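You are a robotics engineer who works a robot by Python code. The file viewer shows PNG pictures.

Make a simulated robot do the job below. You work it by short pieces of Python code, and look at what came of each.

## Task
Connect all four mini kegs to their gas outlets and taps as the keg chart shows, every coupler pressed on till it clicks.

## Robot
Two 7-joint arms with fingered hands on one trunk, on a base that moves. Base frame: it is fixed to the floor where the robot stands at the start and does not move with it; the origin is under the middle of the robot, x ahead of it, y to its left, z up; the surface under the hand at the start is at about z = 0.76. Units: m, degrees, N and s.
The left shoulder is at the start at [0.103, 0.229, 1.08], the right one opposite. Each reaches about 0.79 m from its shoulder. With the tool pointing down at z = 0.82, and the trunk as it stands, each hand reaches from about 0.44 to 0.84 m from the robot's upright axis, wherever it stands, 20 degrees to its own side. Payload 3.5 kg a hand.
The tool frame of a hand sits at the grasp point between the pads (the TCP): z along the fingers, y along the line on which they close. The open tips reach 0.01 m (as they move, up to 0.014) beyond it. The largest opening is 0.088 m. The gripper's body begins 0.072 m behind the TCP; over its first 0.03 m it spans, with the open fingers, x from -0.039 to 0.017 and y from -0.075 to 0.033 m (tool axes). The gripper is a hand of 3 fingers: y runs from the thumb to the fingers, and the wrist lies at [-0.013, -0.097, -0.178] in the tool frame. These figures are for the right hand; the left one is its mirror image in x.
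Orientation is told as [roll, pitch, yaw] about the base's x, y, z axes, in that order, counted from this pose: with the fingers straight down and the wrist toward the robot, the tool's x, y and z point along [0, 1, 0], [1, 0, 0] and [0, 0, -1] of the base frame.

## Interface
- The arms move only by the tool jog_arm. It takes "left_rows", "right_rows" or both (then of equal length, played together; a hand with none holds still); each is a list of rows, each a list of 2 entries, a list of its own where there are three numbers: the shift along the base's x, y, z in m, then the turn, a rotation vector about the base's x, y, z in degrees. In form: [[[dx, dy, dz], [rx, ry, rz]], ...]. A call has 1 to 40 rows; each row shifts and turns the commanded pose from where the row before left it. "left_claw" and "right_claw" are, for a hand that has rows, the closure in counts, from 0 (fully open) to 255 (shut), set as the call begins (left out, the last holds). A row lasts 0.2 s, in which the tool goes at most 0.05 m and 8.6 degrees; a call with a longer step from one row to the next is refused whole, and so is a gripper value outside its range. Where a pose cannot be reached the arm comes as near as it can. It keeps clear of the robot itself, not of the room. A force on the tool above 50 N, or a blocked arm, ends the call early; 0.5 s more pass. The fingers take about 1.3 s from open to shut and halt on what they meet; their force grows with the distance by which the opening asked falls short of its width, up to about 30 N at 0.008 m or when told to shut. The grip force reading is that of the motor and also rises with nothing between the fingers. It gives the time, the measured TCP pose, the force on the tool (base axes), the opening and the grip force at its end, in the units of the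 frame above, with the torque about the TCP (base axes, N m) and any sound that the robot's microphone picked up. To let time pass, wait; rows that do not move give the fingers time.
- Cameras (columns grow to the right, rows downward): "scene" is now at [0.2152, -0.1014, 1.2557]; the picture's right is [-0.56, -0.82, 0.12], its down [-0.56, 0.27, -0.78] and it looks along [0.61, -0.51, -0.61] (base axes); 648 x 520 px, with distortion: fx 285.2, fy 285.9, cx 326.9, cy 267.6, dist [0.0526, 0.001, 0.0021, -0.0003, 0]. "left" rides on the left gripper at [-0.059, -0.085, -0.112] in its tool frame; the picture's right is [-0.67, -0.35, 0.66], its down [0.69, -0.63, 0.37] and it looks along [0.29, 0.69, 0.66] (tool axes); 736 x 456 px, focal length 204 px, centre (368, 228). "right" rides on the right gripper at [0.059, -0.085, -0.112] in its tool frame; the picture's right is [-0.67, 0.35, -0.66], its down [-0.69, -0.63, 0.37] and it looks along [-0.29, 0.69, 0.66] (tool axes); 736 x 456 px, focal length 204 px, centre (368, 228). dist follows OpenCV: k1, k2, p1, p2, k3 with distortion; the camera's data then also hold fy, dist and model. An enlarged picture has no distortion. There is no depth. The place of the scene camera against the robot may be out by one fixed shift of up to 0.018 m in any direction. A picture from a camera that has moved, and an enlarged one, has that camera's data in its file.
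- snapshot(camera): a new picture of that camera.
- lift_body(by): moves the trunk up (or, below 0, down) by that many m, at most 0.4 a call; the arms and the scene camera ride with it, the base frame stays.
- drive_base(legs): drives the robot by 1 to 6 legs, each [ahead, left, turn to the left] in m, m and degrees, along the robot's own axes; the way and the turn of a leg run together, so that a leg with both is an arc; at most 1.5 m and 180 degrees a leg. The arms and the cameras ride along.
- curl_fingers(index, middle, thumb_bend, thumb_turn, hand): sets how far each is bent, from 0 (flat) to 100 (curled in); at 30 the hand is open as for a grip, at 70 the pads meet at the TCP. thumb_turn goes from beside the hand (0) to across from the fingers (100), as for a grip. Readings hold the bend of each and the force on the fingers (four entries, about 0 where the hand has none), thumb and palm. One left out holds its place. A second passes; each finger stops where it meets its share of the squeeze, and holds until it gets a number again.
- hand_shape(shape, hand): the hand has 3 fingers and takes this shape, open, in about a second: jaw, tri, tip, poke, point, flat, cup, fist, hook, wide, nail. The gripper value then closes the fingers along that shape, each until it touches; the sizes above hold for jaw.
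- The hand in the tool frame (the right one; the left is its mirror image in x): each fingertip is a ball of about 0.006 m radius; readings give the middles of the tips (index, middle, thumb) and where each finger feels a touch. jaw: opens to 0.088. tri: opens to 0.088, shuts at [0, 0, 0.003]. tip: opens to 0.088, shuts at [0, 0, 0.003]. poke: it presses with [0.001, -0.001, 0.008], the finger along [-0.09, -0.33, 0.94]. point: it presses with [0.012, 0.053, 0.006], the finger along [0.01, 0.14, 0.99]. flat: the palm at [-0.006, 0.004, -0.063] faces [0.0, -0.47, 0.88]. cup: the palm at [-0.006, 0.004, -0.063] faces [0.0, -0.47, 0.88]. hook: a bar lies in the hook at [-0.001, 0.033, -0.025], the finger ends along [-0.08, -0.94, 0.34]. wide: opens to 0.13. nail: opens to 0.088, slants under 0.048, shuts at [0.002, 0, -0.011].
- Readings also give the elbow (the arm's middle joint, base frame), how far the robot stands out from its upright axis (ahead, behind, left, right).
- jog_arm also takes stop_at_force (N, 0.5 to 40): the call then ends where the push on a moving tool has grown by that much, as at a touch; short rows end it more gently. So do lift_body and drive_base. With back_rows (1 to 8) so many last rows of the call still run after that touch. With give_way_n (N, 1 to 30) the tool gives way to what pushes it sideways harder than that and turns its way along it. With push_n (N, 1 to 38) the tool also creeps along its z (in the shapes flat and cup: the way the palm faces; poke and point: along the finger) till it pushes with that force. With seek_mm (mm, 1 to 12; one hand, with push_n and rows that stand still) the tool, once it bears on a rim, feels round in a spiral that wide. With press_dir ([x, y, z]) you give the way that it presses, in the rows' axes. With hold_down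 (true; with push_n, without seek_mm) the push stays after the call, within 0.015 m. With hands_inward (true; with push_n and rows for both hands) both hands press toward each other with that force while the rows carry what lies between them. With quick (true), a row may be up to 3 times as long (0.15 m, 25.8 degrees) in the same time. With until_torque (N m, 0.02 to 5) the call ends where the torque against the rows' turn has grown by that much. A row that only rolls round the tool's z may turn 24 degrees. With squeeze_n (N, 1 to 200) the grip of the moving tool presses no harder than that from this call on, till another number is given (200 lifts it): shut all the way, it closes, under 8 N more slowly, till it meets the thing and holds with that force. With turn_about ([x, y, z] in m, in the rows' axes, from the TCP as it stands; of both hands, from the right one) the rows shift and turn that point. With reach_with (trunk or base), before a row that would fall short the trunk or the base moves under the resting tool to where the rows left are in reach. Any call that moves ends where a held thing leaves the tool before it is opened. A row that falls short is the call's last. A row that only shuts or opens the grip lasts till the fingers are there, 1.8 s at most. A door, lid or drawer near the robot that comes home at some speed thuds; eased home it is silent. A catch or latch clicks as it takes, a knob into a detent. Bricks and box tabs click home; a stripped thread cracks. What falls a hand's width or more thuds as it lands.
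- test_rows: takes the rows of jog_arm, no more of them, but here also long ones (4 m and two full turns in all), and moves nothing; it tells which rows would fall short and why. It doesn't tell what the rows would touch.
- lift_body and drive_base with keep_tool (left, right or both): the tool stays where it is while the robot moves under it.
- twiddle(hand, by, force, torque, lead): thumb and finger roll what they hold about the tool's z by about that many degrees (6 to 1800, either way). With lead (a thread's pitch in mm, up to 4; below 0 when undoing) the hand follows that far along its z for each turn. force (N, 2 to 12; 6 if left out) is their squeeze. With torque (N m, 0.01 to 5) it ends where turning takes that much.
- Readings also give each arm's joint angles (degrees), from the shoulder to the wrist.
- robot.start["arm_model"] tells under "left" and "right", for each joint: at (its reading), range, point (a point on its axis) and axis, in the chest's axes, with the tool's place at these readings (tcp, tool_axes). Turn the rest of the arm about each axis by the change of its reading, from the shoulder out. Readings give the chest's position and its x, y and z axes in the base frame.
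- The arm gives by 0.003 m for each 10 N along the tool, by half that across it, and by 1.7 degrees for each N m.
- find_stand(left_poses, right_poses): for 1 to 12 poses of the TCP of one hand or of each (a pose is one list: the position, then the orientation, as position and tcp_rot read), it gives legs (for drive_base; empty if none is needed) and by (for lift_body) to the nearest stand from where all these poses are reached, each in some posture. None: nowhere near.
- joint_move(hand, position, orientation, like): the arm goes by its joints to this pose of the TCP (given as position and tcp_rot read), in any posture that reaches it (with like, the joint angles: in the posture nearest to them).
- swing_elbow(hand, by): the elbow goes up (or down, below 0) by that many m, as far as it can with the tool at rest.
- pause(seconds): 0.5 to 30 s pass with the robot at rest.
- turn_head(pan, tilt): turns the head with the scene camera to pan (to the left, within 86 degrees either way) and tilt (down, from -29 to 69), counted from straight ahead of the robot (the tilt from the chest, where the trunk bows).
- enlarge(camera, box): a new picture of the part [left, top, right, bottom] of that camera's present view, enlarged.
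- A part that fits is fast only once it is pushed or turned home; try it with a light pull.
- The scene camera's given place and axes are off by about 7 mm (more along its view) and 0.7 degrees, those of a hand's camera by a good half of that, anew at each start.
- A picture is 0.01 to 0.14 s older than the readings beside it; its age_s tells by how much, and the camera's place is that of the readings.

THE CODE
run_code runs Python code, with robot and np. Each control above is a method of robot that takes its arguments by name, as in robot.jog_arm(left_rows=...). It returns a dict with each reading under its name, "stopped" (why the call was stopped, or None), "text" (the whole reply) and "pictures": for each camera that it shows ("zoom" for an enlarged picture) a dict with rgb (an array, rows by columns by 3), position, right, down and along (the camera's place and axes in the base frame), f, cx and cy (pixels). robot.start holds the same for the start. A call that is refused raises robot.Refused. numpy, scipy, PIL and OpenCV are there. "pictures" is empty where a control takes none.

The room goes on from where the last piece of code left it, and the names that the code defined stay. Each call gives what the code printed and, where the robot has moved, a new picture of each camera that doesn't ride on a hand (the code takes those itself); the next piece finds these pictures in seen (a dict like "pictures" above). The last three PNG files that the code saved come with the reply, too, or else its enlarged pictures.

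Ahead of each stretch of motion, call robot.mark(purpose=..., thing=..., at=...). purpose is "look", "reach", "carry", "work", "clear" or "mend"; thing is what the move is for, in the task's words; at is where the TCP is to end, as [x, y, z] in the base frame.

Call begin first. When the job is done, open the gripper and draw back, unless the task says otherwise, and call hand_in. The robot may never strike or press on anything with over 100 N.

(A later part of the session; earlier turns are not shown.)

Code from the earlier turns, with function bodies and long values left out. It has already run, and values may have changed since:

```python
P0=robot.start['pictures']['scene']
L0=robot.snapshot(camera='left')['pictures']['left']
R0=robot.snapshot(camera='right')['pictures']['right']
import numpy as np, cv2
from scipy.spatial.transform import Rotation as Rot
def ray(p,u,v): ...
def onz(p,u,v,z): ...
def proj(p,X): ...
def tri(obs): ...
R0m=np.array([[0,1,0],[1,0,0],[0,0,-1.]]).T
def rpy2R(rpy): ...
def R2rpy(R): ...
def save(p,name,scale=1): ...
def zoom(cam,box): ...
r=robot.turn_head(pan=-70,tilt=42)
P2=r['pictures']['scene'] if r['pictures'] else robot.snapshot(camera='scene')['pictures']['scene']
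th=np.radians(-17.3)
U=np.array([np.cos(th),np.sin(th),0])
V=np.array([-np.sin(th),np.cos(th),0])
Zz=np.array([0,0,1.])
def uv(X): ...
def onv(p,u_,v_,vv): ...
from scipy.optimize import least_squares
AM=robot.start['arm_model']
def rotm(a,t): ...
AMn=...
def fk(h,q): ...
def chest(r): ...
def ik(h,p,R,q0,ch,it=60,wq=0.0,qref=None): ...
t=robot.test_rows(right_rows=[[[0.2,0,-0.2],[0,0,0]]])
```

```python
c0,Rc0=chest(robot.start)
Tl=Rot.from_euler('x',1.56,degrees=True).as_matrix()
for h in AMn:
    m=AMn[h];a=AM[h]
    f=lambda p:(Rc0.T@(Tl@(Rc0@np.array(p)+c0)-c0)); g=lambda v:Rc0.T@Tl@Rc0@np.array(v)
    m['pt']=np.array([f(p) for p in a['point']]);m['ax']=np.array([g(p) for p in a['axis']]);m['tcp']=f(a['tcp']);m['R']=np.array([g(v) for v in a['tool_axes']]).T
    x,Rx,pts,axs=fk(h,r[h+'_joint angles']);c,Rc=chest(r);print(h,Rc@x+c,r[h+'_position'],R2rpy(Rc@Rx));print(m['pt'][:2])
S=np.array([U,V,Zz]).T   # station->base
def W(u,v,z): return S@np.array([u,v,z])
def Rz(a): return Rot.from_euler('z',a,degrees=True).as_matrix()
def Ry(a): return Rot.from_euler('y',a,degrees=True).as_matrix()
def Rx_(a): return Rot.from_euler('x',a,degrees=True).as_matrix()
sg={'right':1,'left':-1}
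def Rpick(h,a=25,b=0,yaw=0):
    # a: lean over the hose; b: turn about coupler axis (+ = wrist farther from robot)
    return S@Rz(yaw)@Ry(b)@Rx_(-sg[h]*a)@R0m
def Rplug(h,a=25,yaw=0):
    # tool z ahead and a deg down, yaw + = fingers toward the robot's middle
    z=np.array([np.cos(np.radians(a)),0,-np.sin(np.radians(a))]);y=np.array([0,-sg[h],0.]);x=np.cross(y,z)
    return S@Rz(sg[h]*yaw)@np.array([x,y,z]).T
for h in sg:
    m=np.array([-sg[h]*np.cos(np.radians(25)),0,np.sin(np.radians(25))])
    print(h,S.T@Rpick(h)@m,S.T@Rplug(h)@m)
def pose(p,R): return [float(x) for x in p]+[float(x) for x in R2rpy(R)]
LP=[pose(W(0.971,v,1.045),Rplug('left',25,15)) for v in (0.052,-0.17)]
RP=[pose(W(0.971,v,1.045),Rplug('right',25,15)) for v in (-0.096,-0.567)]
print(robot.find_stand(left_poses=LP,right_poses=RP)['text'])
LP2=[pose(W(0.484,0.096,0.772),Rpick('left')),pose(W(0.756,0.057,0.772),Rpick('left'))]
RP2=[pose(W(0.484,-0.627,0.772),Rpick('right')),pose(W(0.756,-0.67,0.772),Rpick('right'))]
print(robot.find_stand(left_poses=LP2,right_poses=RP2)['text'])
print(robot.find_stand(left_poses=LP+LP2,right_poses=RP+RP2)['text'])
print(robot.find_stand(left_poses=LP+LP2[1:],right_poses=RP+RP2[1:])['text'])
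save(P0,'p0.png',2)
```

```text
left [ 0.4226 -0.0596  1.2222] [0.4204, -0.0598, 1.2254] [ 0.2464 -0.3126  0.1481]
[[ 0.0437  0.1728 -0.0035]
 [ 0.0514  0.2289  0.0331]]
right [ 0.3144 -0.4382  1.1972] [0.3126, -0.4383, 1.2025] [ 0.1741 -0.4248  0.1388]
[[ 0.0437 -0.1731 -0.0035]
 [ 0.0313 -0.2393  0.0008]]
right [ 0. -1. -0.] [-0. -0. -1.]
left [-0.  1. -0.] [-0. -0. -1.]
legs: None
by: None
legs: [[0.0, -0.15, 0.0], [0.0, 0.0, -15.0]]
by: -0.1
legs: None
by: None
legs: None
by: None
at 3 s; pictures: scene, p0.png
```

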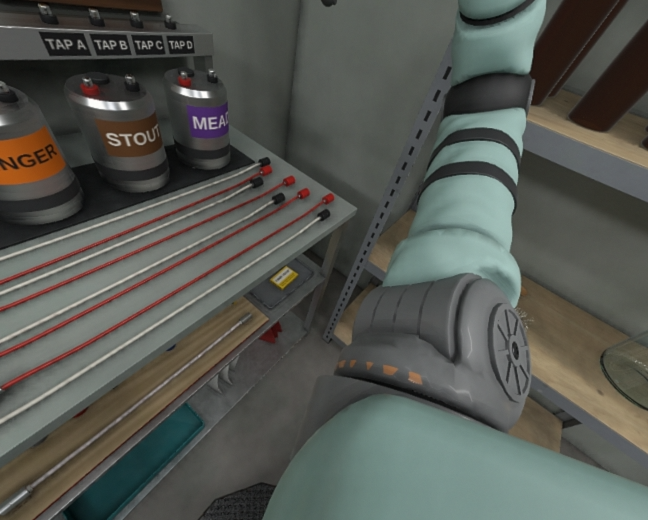

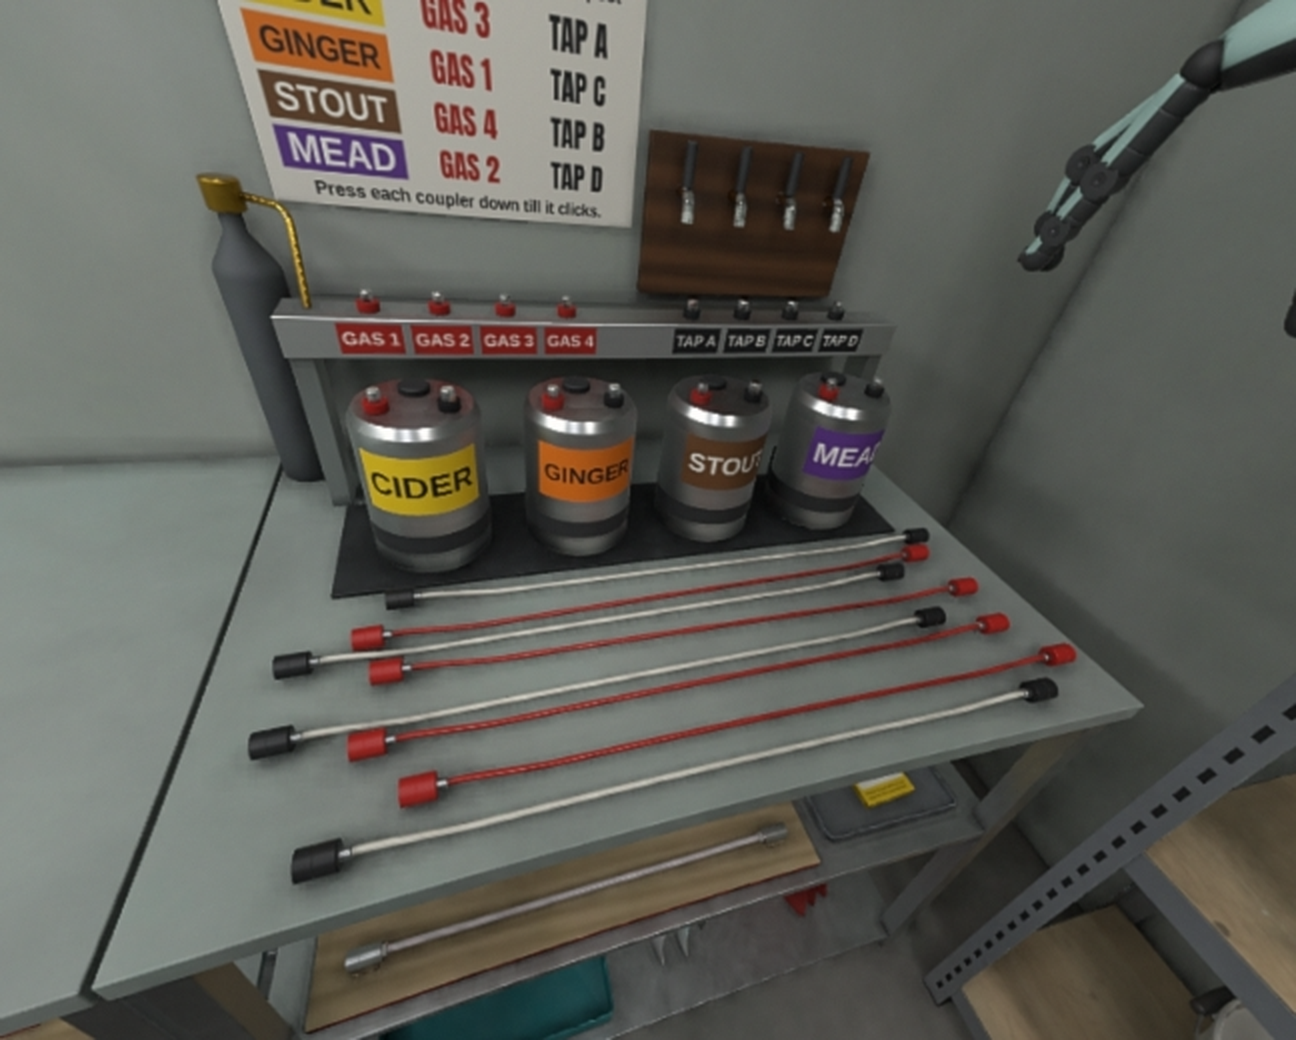

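```python
print('leg foot',uv(onz(P0,445,466,0)),uv(onz(P2,304,336,0)),uv(tri([(P0,445,466),(P2,304,336)])[0]))
print('shelf corner',uv(tri([(P0,492,416),(P2,325,276)])[0]))
print('rod end',uv(tri([(P0,386,417),(P2,245,318)])[0]))
for h,v in [('left',0.052),('left',-0.022),('left',-0.17),('right',-0.096),('right',-0.344),('right',-0.567)]:
  for a,yw in [(25,15),(10,15),(25,-10)]:
    t=robot.find_stand(**{h+'_poses':[pose(W(0.971,v,1.045),Rplug(h,a,yw))]})
    if t['legs'] is None or t['legs']=='None': print(h,v,a,yw,None);continue
    x=np.zeros(2);th_=0
    for l in t['legs']:
        x=x+np.array([[np.cos(th_),-np.sin(th_)],[np.sin(th_),np.cos(th_)]])@np.array(l[:2]);th_+=np.radians(l[2])
    print(h,v,a,yw,t['legs'],t['by'],uv([*x,0]))
```

```text
leg foot [ 0.4688 -0.758   0.    ] [ 0.452  -0.7125  0.    ] [ 0.3826 -0.5252  0.3858]
shelf corner [ 0.4619 -0.7279  0.4382]
rod end [ 0.5309 -0.4095  0.4306]
left 0.052 25 15 [[0.15, -0.075, 0.0], [0.0, 0.0, -30.0]] -0.1 [ 0.1655 -0.027   0.    ]
left 0.052 10 15 [[0.15, -0.15, 0.0], [0.0, 0.0, -15.0]] -0.1 [ 0.1878 -0.0986  0.    ]
left 0.052 25 -10 [[0.075, -0.15, 0.0], [0.0, 0.0, -60.0]] -0.1 [ 0.1162 -0.1209  0.    ]
left -0.022 25 15 [[0.075, -0.225, 0.0], [0.0, 0.0, -30.0]] -0.1 [ 0.1385 -0.1925  0.    ]
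left -0.022 10 15 [[0.15, -0.075, 0.0], [0.0, 0.0, -30.0]] -0.1 [ 0.1655 -0.027   0.    ]
left -0.022 25 -10 [[0.075, -0.15, 0.0], [0.0, 0.0, -60.0]] -0.1 [ 0.1162 -0.1209  0.    ]
left -0.17 25 15 [[0.075, -0.3, 0.0], [0.0, 0.0, -30.0]] -0.1 [ 0.1608 -0.2641  0.    ]
left -0.17 10 15 [[0.075, -0.375, 0.0], [0.0, 0.0, -15.0]] -0.1 [ 0.1831 -0.3357  0.    ]
left -0.17 25 -10 [[0.15, -0.075, 0.0], [0.0, 0.0, -90.0]] 0.0 [ 0.1655 -0.027   0.    ]
right -0.096 25 15 [[0.15, 0.075, 0.0], [0.0, 0.0, 15.0]] 0.0 [0.1209 0.1162 0.    ]
right -0.096 10 15 [[0.15, 0.0, 0.0]] -0.1 [0.1432 0.0446 0.    ]
right -0.096 25 -10 [[0.15, 0.075, 0.0], [0.0, 0.0, 30.0]] 0.0 [0.1209 0.1162 0.    ]
right -0.344 25 15 [[0.075, -0.15, 0.0], [0.0, 0.0, 15.0]] -0.1 [ 0.1162 -0.1209  0.    ]
right -0.344 10 15 [[0.075, -0.15, 0.0], [0.0, 0.0, 15.0]] 0.0 [ 0.1162 -0.1209  0.    ]
right -0.344 25 -10 [[0.075, -0.15, 0.0], [0.0, 0.0, 30.0]] 0.0 [ 0.1162 -0.1209  0.    ]
right -0.567 25 15 [[0.0, -0.45, 0.0], [0.0, 0.0, 15.0]] 0.0 [ 0.1338 -0.4296  0.    ]
right -0.567 10 15 [[0.075, -0.225, 0.0]] -0.1 [ 0.1385 -0.1925  0.    ]
right -0.567 25 -10 [[0.075, -0.3, 0.0], [0.0, 0.0, 60.0]] 0.0 [ 0.1608 -0.2641  0.    ]
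at 3 s; pictures: scene
```

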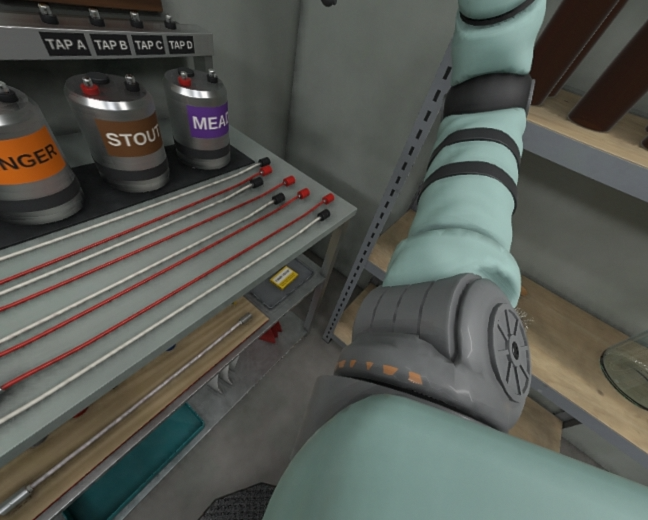

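```python
robot.mark(purpose='reach',thing='hoses on the bench (take up the working stand)',at=[0.313,-0.438,1.35])
r=robot.lift_body(by=0.15)
print(r['text'])
```

```text
t: 5.2
left_position: [0.4222, -0.0591, 1.375]
left_tcp_rot: [0.0, -0.5, 0.2]
left_ft_force: [-0.5, -0.2, 0.3]
left_moment: [0.0, 0.01, 0.0]
left_opening: 0.0875
left_finger_force: 0.0
left_shape: jaw
left_bend: [30.0, 30.0, 30.0, 97.0]
left_finger forces: [0.0, 0.0, 0.0, 0.1, 0.0, 0.0]
left_fingertips: [[-0.0052, 0.0494, 0.002], [0.0087, 0.0503, 0.0033], [-0.0001, -0.05, 0.0015]]
left_joint angles: [145.4, 42.3, -89.2, 83.6, 139.5, -102.9, 104.3]
left_elbow: [0.2283, 0.2591, 1.485]
right_position: [0.312, -0.4399, 1.3518]
right_tcp_rot: [-0.1, -0.4, 0.3]
right_ft_force: [-0.2, 0.1, 0.1]
right_moment: [-0.01, 0.0, -0.02]
right_opening: 0.0875
right_finger_force: 0.0
right_shape: jaw
right_bend: [30.0, 30.0, 30.0, 97.0]
right_finger forces: [0.0, 0.0, 0.0, 0.0, 0.0, 0.0]
right_fingertips: [[0.0051, 0.0489, 0.0021], [-0.0089, 0.0499, 0.003], [-0.0004, -0.0496, 0.0007]]
right_joint angles: [-20.7, 108.7, 78.7, 102.1, 150.9, -127.5, 72.4]
right_elbow: [0.0487, -0.516, 1.3291]
trunk travel left (down, up): [-0.29, 0.165]
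robot x, y, heading: [-0.0007, -0.0045, -0.2]
stands out: [0.485, 0.231, 0.28, 0.622]
chest position: [-0.0104, -0.0337, 1.2165]
chest axes: [[0.9973, 0.0011, -0.073], [0.0009, 0.9996, 0.0276], [0.073, -0.0276, 0.9969]]
head pan, tilt: [-69.9, 41.9]
at 5 s; pictures: scene
```

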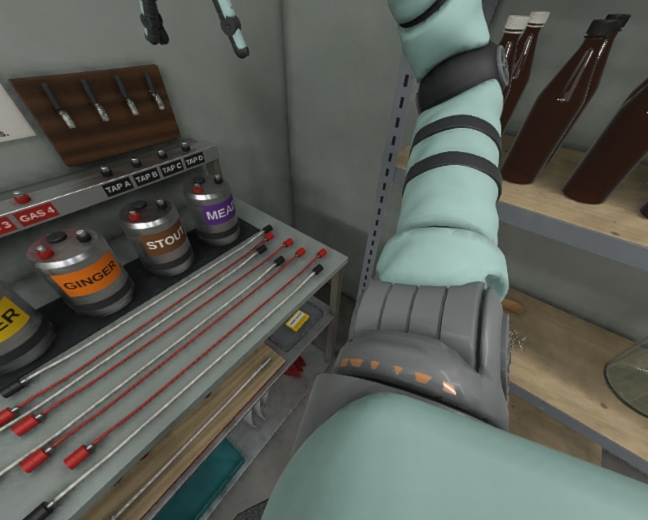

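```python
P3=seen['scene']
def plane_line(pa,a1,a2,pb,b1,b2):
    o1,d1=ray(pa,*a1);_,d2=ray(pa,*a2);n1=np.cross(d1,d2)
    o2,e1=ray(pb,*b1);_,e2=ray(pb,*b2);n2=np.cross(e1,e2)
    return [uv(o1+d*((o2-o1)@n2)/(d@n2)) for d in (d1,d2)]
print('shelf edge',plane_line(P2,(530,125),(648,172),P3,(502,205),(648,247)))
print('bottle foot',uv(tri([(P2,590,130),(P3,582,202)])[0]))
for px in [(353,300),(405,62),(502,205),(648,247)]: print(px,uv(onv(P3,*px,-0.80)))
def chest_at(ub,vb,dz,yaw=0):
    x=0.044-0.363*dz;pit=14.8-70.6*dz;z=1.0605+1.04*dz
    Rb=S@Rz(yaw);return W(ub,vb,0)+Rb@np.array([x,0,z]),Rb@Ry(pit)
rng=np.random.default_rng(0)
def sols(h,p,R,ch,n=25):
    out=[];rg=AMn[h]['rg']
    for i in range(n):
        q0=rg[:,0]+(rg[:,1]-rg[:,0])*(0.15+0.7*rng.random(7))
        q,e,er,pts=ik(h,p,R,q0,ch,it=80)
        if e<0.002 and er<1: out.append((q,pts))
    return out
import time
t0=time.time()
for dz in (0.0,0.08):
  ch=chest_at(0.18,-0.25,dz)
  print('dz',dz)
  for nm,h,p,R in [('w1R','right',W(0.484,-0.627,0.772),Rpick('right')),('w4R','right',W(0.756,-0.67,0.772),Rpick('right')),('TD','right',W(0.971,-0.567,1.045),Rplug('right',25,15)),('G3','right',W(0.971,-0.096,1.045),Rplug('right',25,25)),('Gr','right',W(0.838,-0.132,0.99),Rplug('right',25,25)),('Mb','right',W(0.838,-0.562,0.99),Rplug('right',25,15))]:
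    s_=sols(h,p,R,ch,12)
    print(nm,len(s_))
    for q,pts in s_[:5]: print('   ',q.round(),uv(pts[3]).round(2))
print(time.time()-t0)
```

```text
shelf edge [array([ 0.1984, -0.734 ,  1.1054]), array([ 0.0168, -0.7553,  1.1044])]
bottle foot [ 0.0617 -0.7547  1.1385]
(353, 300) [ 0.4196 -0.8     0.4918]
(405, 62) [ 0.4095 -0.8     1.2927]
(502, 205) [ 0.1107 -0.8     1.078 ]
(648, 247) [-0.1252 -0.8     1.09  ]
dz 0.0
w1R 0
w4R 11
    [109.  -9. 126. 103. 127.  55.  59.] [ 0.56 -0.35  1.03]
    [ 45.   2.  37. 103. 134.  99. 110.] [ 0.44 -0.48  0.79]
    [ 120.    2.  144.  103.  -24.  -43. -115.] [ 0.57 -0.38  1.1 ]
    [  35.   23.   15.  102.   33. -103.   18.] [ 0.41 -0.6   0.8 ]
    [  37.   15.   22.  102.   27. -103.    9.] [ 0.42 -0.56  0.79]
TD 10
    [ 73.  21.  11.  75.   6. -82. 119.] [ 0.56 -0.53  0.93]
    [136.   4. 143.  75. 135.  13. 167.] [ 0.55 -0.37  1.18]
    [ 74.  20.  13.  75.   5. -81. 118.] [ 0.56 -0.52  0.93]
    [131.  -1. 132.  75. -48. -19.  17.] [ 0.55 -0.36  1.16]
    [ 114.   63. -101.   76. -159.   65.  -34.] [ 0.53 -0.64  1.15]
G3 0
Gr 10
    [ 135.    8. -115.   71. -147.   91.  -15.] [ 0.54 -0.35  1.18]
    [  81.  -11.  -30.   70.    3. -112.  169.] [ 0.52 -0.34  0.93]
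    [  78.  -16.  -24.   69.   -7. -107.  162.] [ 0.51 -0.33  0.92]
    [ 152.   -7. -144.   70. -106.   62.    2.] [ 0.47 -0.28  1.21]
    [  77.  -18.  -20.   69.  -11. -105.  159.] [ 0.5  -0.32  0.92]
Mb 10
    [ 67. -18.  44. 114.  -8. -79.  78.] [ 0.49 -0.36  0.87]
    [ 70. -20.  48. 115. -10. -77.  74.] [ 0.49 -0.35  0.88]
    [  49.   25.    4.  113.   21. -104.  135.] [ 0.48 -0.58  0.84]
    [ 69. -19.  47. 114.  -9. -78.  75.] [ 0.49 -0.35  0.88]
    [ -51.  143.   55.  106.   53.  -75. -151.] [ 0.45 -0.67  1.18]
dz 0.08
w1R 9
    [  12.   85.  -56.  140.  150.   91. -131.] [ 0.28 -0.79  1.08]
    [-11. -20.  26. 139.  22. -83. -22.] [ 0.17 -0.4   0.85]
    [-19.   2.  12. 139.  21. -84.   5.] [ 0.12 -0.51  0.86]
    [  76.   83. -131.  140.   22.  -94.  133.] [ 0.39 -0.76  1.15]
    [-20.  10.   8. 139.  21. -85.  13.] [ 0.11 -0.54  0.86]
w4R 10
    [ 34.   5.  29.  86.   9. -78.  -7.] [ 0.4  -0.51  0.87]
    [ 31.  44. -18.  86.  35. -78.  38.] [ 0.38 -0.68  0.94]
    [  79.   68. -105.   87. -162.   52. -123.] [ 0.47 -0.7   1.13]
    [ 32.  48. -24.  86.  38. -76.  43.] [ 0.38 -0.69  0.95]
    [ 39.  -2.  40.  86.   3. -75. -17.] [ 0.41 -0.47  0.88]
TD 12
    [ 74.  47. -49.  64.  30. -68. 162.] [ 0.52 -0.63  1.09]
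    [ 104.   52. -110.   64.   48.  -55. -169.] [ 0.53 -0.61  1.2 ]
    [ 74.  -2.  49.  64. -27. -50.  90.] [ 0.53 -0.43  1.02]
    [ 105.   51. -113.   64. -159.   54.  -16.] [ 0.53 -0.61  1.21]
    [ 70.   2.  38.  64. -22. -54.  98.] [ 0.53 -0.45  1.01]
G3 0
Gr 6
    [ 67. -21. -19.  56. -25. -88. 162.] [ 0.46 -0.32  0.99]
    [ 94.   2. -79.  57. 161. 103. -40.] [ 0.54 -0.38  1.1 ]
    [ 119.   -2. -122.   57. -146.   83.   -9.] [ 0.52 -0.33  1.2 ]
    [ 68. -19. -22.  56. -22. -89. 164.] [ 0.46 -0.33  0.99]
    [ 85.  -1. -63.  57. 144. 105. -51.] [ 0.53 -0.38  1.06]
Mb 8
    [  62.   66.  -59.  104.   34.  -89. -169.] [ 0.45 -0.71  1.09]
    [ 39.   3.  15. 103.  -2. -75. 111.] [ 0.42 -0.49  0.89]
    [ 37.  14.   6. 103.   3. -80. 124.] [ 0.42 -0.54  0.89]
    [ 38.  10.   9. 103.   2. -79. 120.] [ 0.42 -0.52  0.89]
    [ 53.  60. -44. 104. 157.  90. -52.] [ 0.44 -0.71  1.04]
9.597621440887451
at 5 s; pictures: none, as the robot has not moved
```

```python
def ik_sw(h,p,R,ch,q0,q2):
    # redundancy resolved by fixing joint 2
    def f(x):
        q=np.r_[x[0],q2,x[1:]]
        c,Rc=ch;X,Rx,_,_=fk(h,q)
        return np.r_[(Rc@X+c-p),0.3*Rot.from_matrix(R@(Rc@Rx).T).as_rotvec()]
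    q0=np.array(q0,float);x=least_squares(f,np.r_[q0[0],q0[2:]],x_scale=30)
    q=np.r_[x.x[0],q2,x.x[1:]];c,Rc=ch
    return q,np.linalg.norm(x.fun),fk(h,q)[2]@Rc.T+c
ch=chest(r)
A=33
ready={}
for h,p in (('left',[0.43,0.31,0.98]),('right',[0.43,-0.42,0.98])):
    R=S.T@Rpick(h,A)
    for q2 in (10,20,30):
        q,e,pts=ik_sw(h,np.array(p),R,ch,[10,15,10,120,20,-80,10],q2)
        print(h,q.round(),round(e,4),pts[3],pts[5],R2rpy(R))
        if q2==20: ready[h]=(p,R,q)
    qa=np.array(r[h+'_joint angles']);qb=ready[h][2]
    for t in np.linspace(0,1,7):
        X,Rx,pts,_=fk(h,qa+(qb-qa)*t);print('    ',ch[1]@X+ch[0],ch[1]@pts[3]+ch[0],ch[1]@pts[5]+ch[0])
```

```text
left [  17.   10.    3.  129.   28. -127.   27.] 0.0 [0.132  0.2616 0.9344] [0.3331 0.2238 1.1361] [33.  0.  0.]
left [  17.   20.   -2.  129.   37. -131.   41.] 0.0 [0.133  0.3094 0.9485] [0.3331 0.2238 1.1361] [33.  0.  0.]
left [  18.   30.   -8.  129.   46. -134.   53.] 0.0 [0.1367 0.3536 0.9714] [0.3331 0.2238 1.1361] [33.  0.  0.]
     [ 0.4258 -0.0596  1.3714] [0.2273 0.2157 1.4919] [ 0.3278 -0.0474  1.5487]
     [ 0.4564 -0.0584  1.2712] [0.302  0.222  1.4127] [ 0.3647 -0.0556  1.4522]
     [ 0.4744 -0.0554  1.1973] [0.345  0.238  1.3115] [ 0.3795 -0.0398  1.376 ]
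     [ 0.4932 -0.0331  1.1462] [0.3492 0.2597 1.2006] [ 0.3871 -0.0006  1.316 ]
     [0.5132 0.0323 1.1013] [0.3122 0.2823 1.0939] [0.3897 0.0608 1.2597]
     [0.5075 0.153  1.0439] [0.2372 0.3005 1.0057] [0.3767 0.1393 1.1984]
     [0.43 0.31 0.98] [0.133  0.3094 0.9485] [0.3331 0.2238 1.1361]
right [  19.   10.   14.  128.   28. -124.   15.] 0.0 [ 0.1415 -0.3177  0.9226] [ 0.3331 -0.3338  1.136 ] [-33.   0.   0.]
right [  17.   20.    8.  128.   37. -127.   28.] 0.0 [ 0.1336 -0.3669  0.932 ] [ 0.3331 -0.3338  1.136 ] [-33.   0.   0.]
right [  16.   30.    3.  128.   45. -129.   39.] 0.0 [ 0.1284 -0.413   0.9507] [ 0.3331 -0.3338  1.136 ] [-33.   0.   0.]
     [ 0.317  -0.439   1.3469] [ 0.0527 -0.5543  1.3148] [ 0.2199 -0.4516  1.5246]
     [ 0.3212 -0.5426  1.2759] [ 0.0312 -0.574   1.2415] [ 0.2206 -0.5196  1.4506]
     [ 0.3214 -0.6045  1.1851] [ 0.0263 -0.5734  1.161 ] [ 0.2321 -0.556   1.3607]
     [ 0.3318 -0.6173  1.0924] [ 0.0381 -0.5509  1.0818] [ 0.2559 -0.5527  1.2691]
     [ 0.3578 -0.5838  1.0179] [ 0.0637 -0.5071  1.0127] [ 0.2876 -0.5087  1.1927]
     [ 0.3948 -0.5135  0.9775] [ 0.0979 -0.4443  0.9611] [ 0.3175 -0.431   1.1459]
     [ 0.43 -0.42  0.98] [ 0.1336 -0.3669  0.932 ] [ 0.3331 -0.3338  1.136 ]
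at 5 s; pictures: none, as the robot has not moved
```

```python
def brief(r,hs=('left','right')):
    print('t',r['t'],'stopped',r['stopped'],'base',r.get('robot x, y, heading'),'chest',r.get('chest position'))
    for h in hs:
        print(' ',h,'uvz',uv(r[h+'_position']),'rot',r[h+'_tcp_rot'],'F',r[h+'_ft_force'],'open',r[h+'_opening'],'gf',r[h+'_finger_force'],'elb',uv(r[h+'_elbow']).round(3),'q',r[h+'_joint angles'])
for h in ('right','left'):
    p,R,q=ready[h]
    robot.mark(purpose='reach',thing=h+' ends of the hoses',at=list(p))
    r=robot.joint_move(hand=h,position=list(p),orientation=[float(x) for x in R2rpy(R)],like=[float(x) for x in q])
    brief(r)
print(r['stands out'],r['chest axes'])
L1=robot.snapshot(camera='left')['pictures']['left'];R1=robot.snapshot(camera='right')['pictures']['right']
save(L1,'l.png');save(R1,'r.png')
```

```text
t 8.0 stopped None base [-0.0007, -0.0045, -0.1] chest [-0.0125, -0.0343, 1.2202]
  left uvz [0.4192 0.0678 1.3771] rot [0.0, -0.6, 0.2] F [0.3, -0.1, 0.6] open 0.0875 gf 0.1 elb [0.141 0.309 1.486] q [145.2, 42.3, -89.3, 84.1, 139.2, -102.5, 104.6]
  right uvz [ 0.5357 -0.2737  0.9802] rot [-32.9, -0.2, 0.3] F [0.4, 0.0, -0.8] open 0.088 gf 0.1 elb [ 0.257 -0.4    1.023] q [16.6, 49.1, -8.9, 127.0, 53.6, -123.4, 56.6]
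t 11.3 stopped None base [-0.0007, -0.0045, -0.1] chest [-0.0115, -0.0318, 1.2199]
  left uvz [0.3197 0.4207 0.9811] rot [33.0, 0.0, -0.1] F [-0.3, 0.2, -1.3] open 0.0875 gf 0.1 elb [0.014 0.466 1.018] q [21.7, 46.4, -19.5, 128.1, 55.9, -131.0, 70.1]
  right uvz [ 0.5356 -0.2736  0.9806] rot [-32.9, -0.2, 0.3] F [0.9, 0.7, -0.5] open 0.088 gf 0.0 elb [ 0.257 -0.4    1.023] q [16.5, 49.1, -8.6, 127.0, 53.7, -123.3, 56.4]
[0.495, 0.231, 0.492, 0.564] [[0.9975, 0.001, -0.0704], [0.0008, 0.9997, 0.0263], [0.0704, -0.0263, 0.9972]]
at 11 s; pictures: scene, l.png, r.png
```

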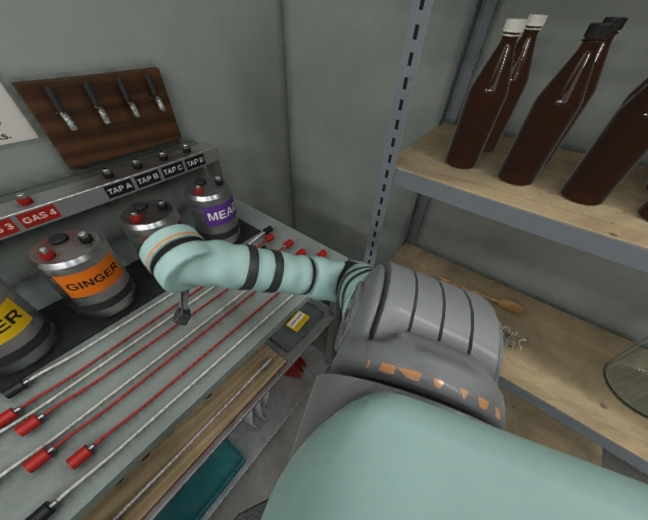

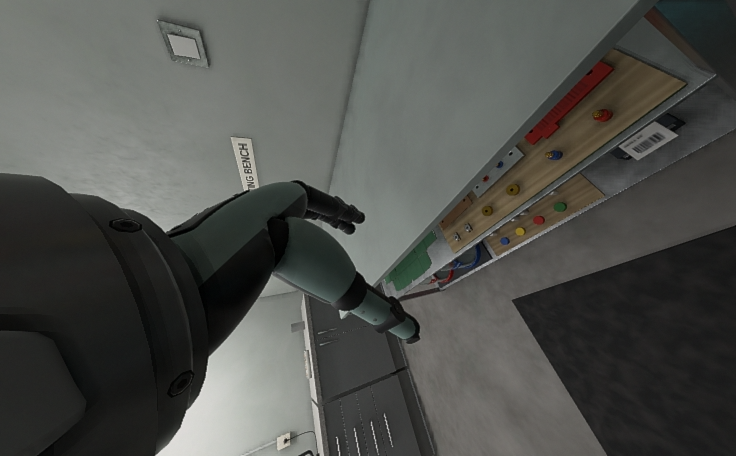

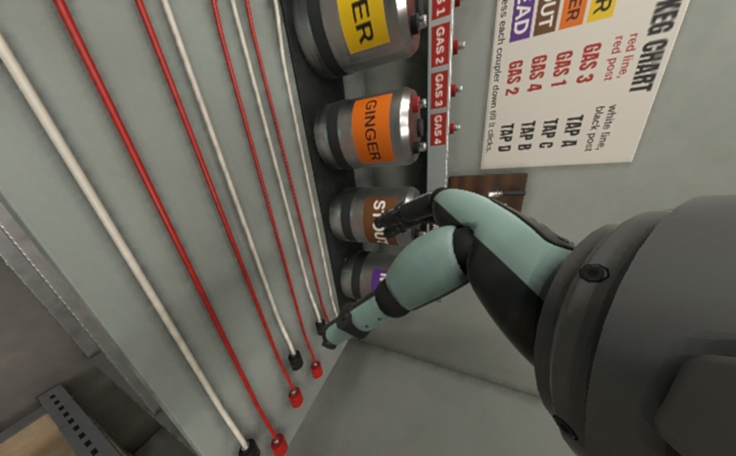

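```python
P4=seen['scene']
def vline(obs):
    A_=[];b_=[]
    for p,u_,v_ in obs:
        o,d=ray(p,u_,v_);n=np.array([-d[1],d[0]]);n/=np.linalg.norm(n);A_.append(n);b_.append(n@o[:2])
    x=np.linalg.lstsq(np.array(A_),np.array(b_),rcond=None)[0]
    return uv([*x,0]),np.array(A_)@x-np.array(b_)
z1=zoom('scene',[350,120,470,220]);z2=zoom('right',[0,360,150,456])
print(vline([(P4,393,170),(P4,420,20),(P0,640,352),(P0,560,418),(R1,90,440),(P2,420,125),(R0,290,440)]))
for px in [(398,168),(500,205),(648,247)]: print([uv(onz(P4,*px,z)) for z in (1.05,1.1)])
print('foot',[uv(onz(p,*px,0)) for p,px in [(P0,(468,499)),(P2,(327,340)),(R1,(45,392)),(R0,(240,412))]])
```

```text
(array([ 0.395 , -0.8001,  0.    ]), array([ 0.0151, -0.0013,  0.0006,  0.0094,  0.0101, -0.0015, -0.0319]))
[array([ 0.3933, -0.868 ,  1.05  ]), array([ 0.3522, -0.7638,  1.1   ])]
[array([ 0.1149, -0.8611,  1.05  ]), array([ 0.1122, -0.7579,  1.1   ])]
[array([-0.1558, -0.891 ,  1.05  ]), array([-0.1213, -0.7837,  1.1   ])]
foot [array([ 0.3629, -0.7788,  0.    ]), array([ 0.3585, -0.777 ,  0.    ]), array([ 0.3794, -0.7514,  0.    ]), array([ 0.3914, -0.7465,  0.    ])]
at 11 s; pictures: 054_zoom.png, 055_zoom.png
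```

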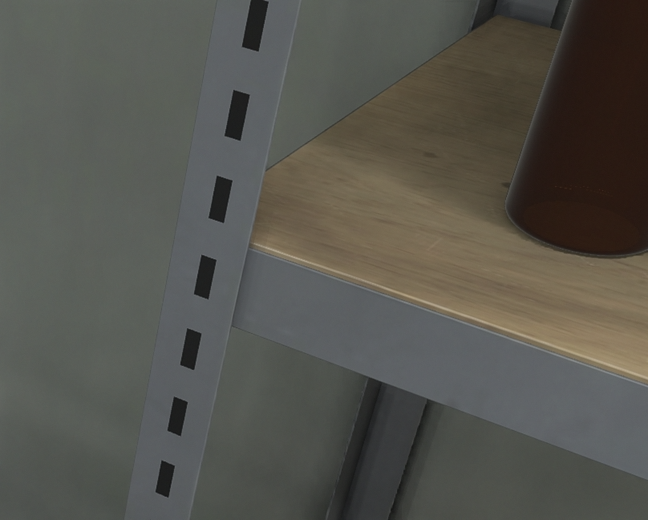

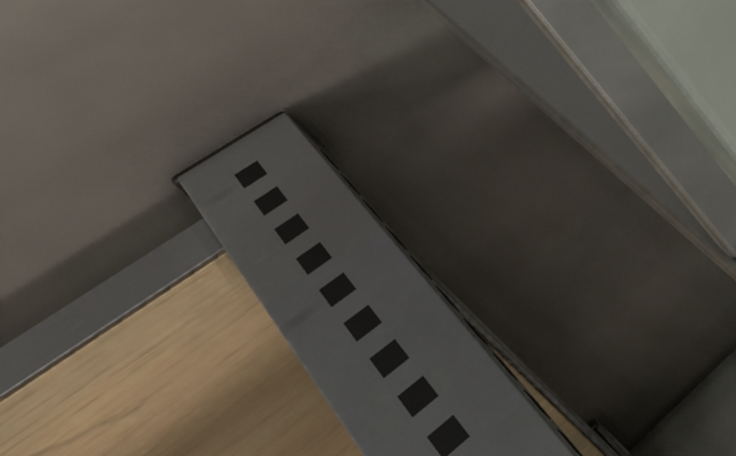

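```python
robot.mark(purpose='reach',thing='right ends of the hoses (elbow in, to pass the rack)',at=list(r['right_position']))
r=robot.swing_elbow(hand='right',by=-0.09)
brief(r);print(r['stands out']);print(r['text'][:300])
```

```text
t 12.6 stopped None base [-0.0007, -0.0045, -0.2] chest [-0.0115, -0.0314, 1.22]
  left uvz [0.3185 0.4211 0.9824] rot [32.9, -0.2, 0.4] F [0.0, 0.9, 0.0] open 0.0875 gf 0.0 elb [0.01  0.463 1.017] q [21.8, 45.9, -19.5, 128.1, 56.1, -132.0, 70.9]
  right uvz [ 0.5342 -0.2749  0.98  ] rot [-32.6, -0.1, 0.1] F [-0.3, 0.1, 0.0] open 0.088 gf 0.2 elb [ 0.225 -0.293  0.942] q [16.2, 20.9, 7.9, 127.0, 36.4, -125.0, 27.4]
[0.494, 0.231, 0.49, 0.439]
t: 12.6
left_position: [0.4293, 0.3073, 0.9824]
left_tcp_rot: [32.9, -0.2, 0.4]
left_ft_force: [0.0, 0.9, 0.0]
left_moment: [0.01, -0.03, -0.02]
left_opening: 0.0875
left_finger_force: 0.0
left_shape: jaw
left_bend: [30.0, 30.0, 30.0, 97.0]
left_finger forces: [0.1, 0.0, 0.0, 0.0, 0.0, 0.1]
left_fin
at 13 s; pictures: scene
```

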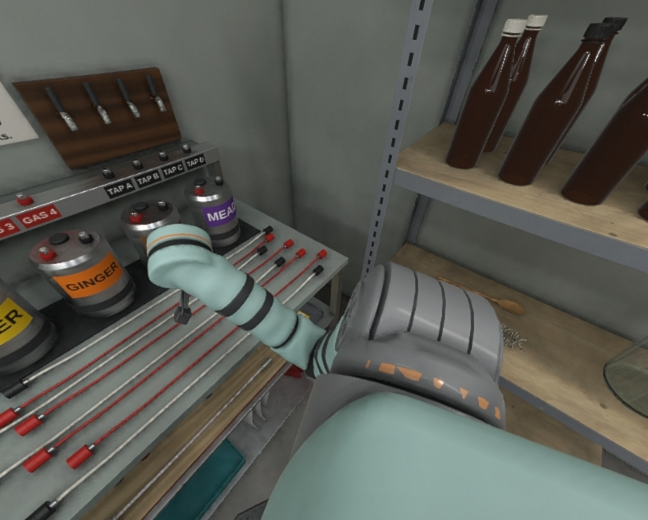

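```python
def leg_to(r,ub,vb,yaw):
    x,y,hd=r['robot x, y, heading'];T=W(ub,vb,0)[:2]-np.array([x,y]);a=np.radians(hd)
    d=np.array([[np.cos(a),np.sin(a)],[-np.sin(a),np.cos(a)]])@T
    t=np.radians(-17.3+yaw-hd)
    if abs(t)>1e-4:
        Vm=np.array([[np.sin(t),-(1-np.cos(t))],[1-np.cos(t),np.sin(t)]])/t;d=np.linalg.solve(Vm,d)
    return [float(d[0]),float(d[1]),float(np.degrees(t))]
robot.mark(purpose='reach',thing='hoses on the bench',at=[float(x) for x in W(0.595,-0.61,0.98)])
robot.turn_head(pan=0,tilt=48)
lg=leg_to(r,0.165,-0.19,0);print(lg)
r=robot.drive_base(legs=[lg])
brief(r);print(r['stands out'],r['chest axes'],uv([*r['robot x, y, heading'][:2],0]))
L2=robot.snapshot(camera='left')['pictures']['left'];R2=robot.snapshot(camera='right')['pictures']['right']
save(L2,'l.png');save(R2,'r.png')
```

```text
[0.13542787297503217, -0.2086387496863833, -17.1]
t 16.8 stopped None base [0.1017, -0.2236, -17.3] chest [0.1095, -0.2465, 1.2172]
  left uvz [0.5965 0.122  0.9824] rot [33.4, 0.2, -17.2] F [0.0, 0.5, 0.5] open 0.0875 gf 0.0 elb [0.314 0.245 1.002] q [20.8, 42.0, -17.9, 133.3, 58.8, -142.1, 74.4]
  right uvz [ 0.5971 -0.6043  0.9778] rot [-32.9, -0.2, -17.2] F [0.8, -0.6, 0.2] open 0.088 gf 0.0 elb [ 0.277 -0.533  0.942] q [13.3, 21.5, 10.7, 130.7, 38.5, -124.8, 26.7]
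[0.496, 0.258, 0.484, 0.44] [[0.9511, -0.2955, -0.0901], [0.298, 0.9544, 0.0162], [0.0812, -0.0423, 0.9958]] [ 0.1636 -0.1832  0.    ]
at 17 s; pictures: scene, l.png, r.png
```

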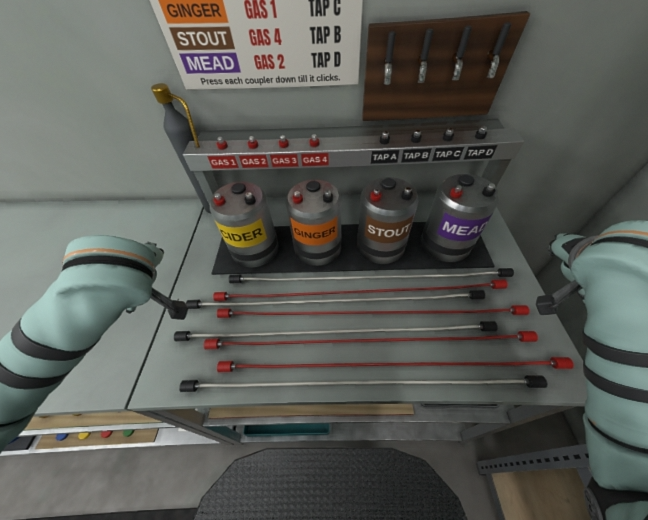

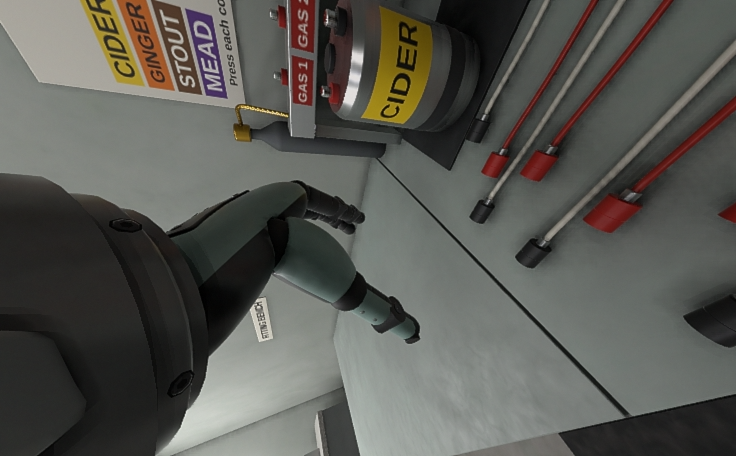

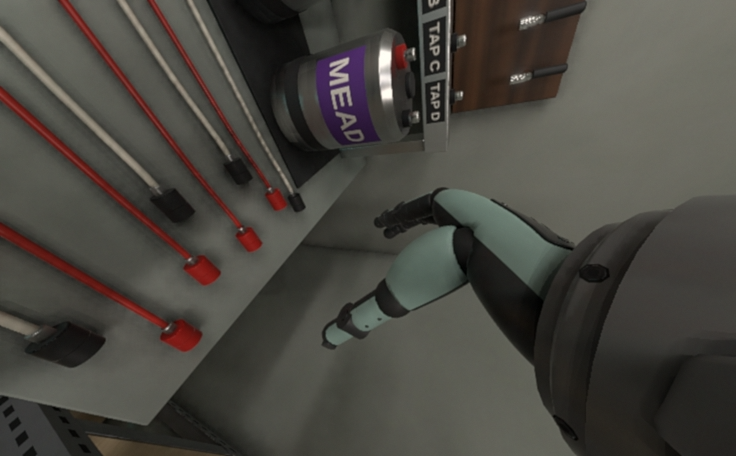

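```python
P5=seen['scene'];r5=r
ZS_L=zoom('scene',[150,265,300,400]);ZS_R=zoom('scene',[445,260,595,400])
ZL2=zoom('left',[455,105,675,285]);ZR3=zoom('right',[135,140,325,300])
save(np.hstack([ZS_L['rgb'],ZS_R['rgb']]),'a.png');save(ZL2,'b.png');save(ZR3,'c.png')
```

```text
at 17 s; pictures: a.png, b.png, c.png
```

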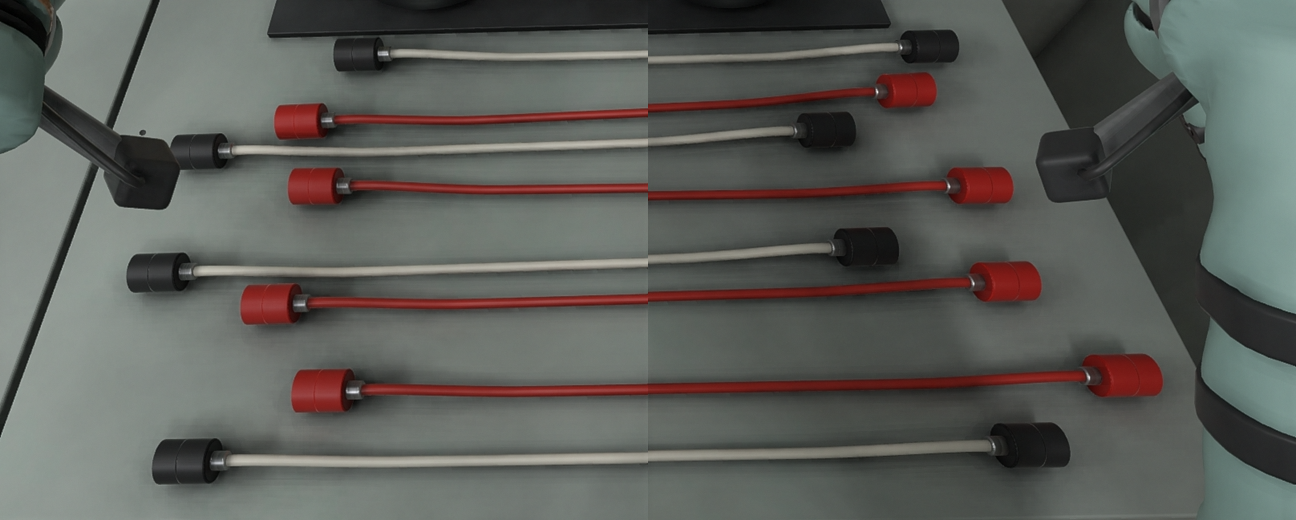

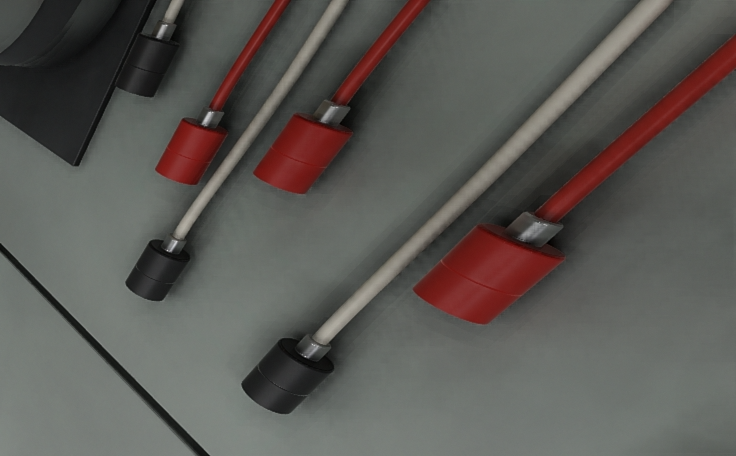

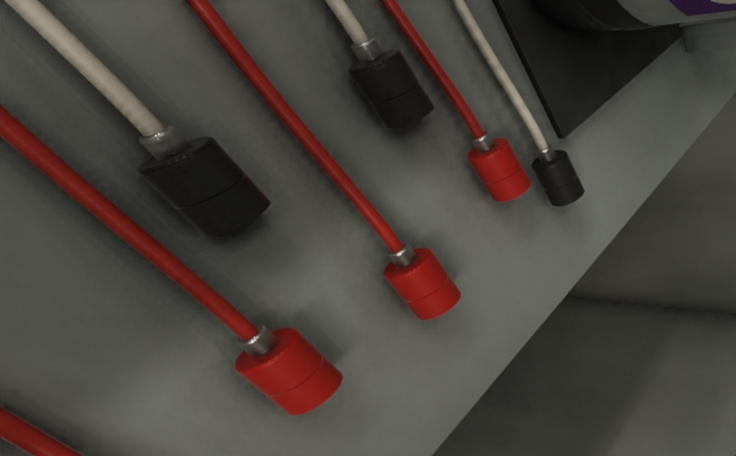

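```python
ZG=zoom('scene',[205,120,345,232]);ZT=zoom('scene',[365,110,505,222])
ZL3=zoom('left',[255,0,375,120]);ZR4=zoom('right',[375,25,485,135])
save(np.hstack([ZG['rgb'],ZT['rgb']]),'a.png');save(ZL3,'b.png');save(ZR4,'c.png')
```

```text
at 17 s; pictures: a.png, b.png, c.png
```

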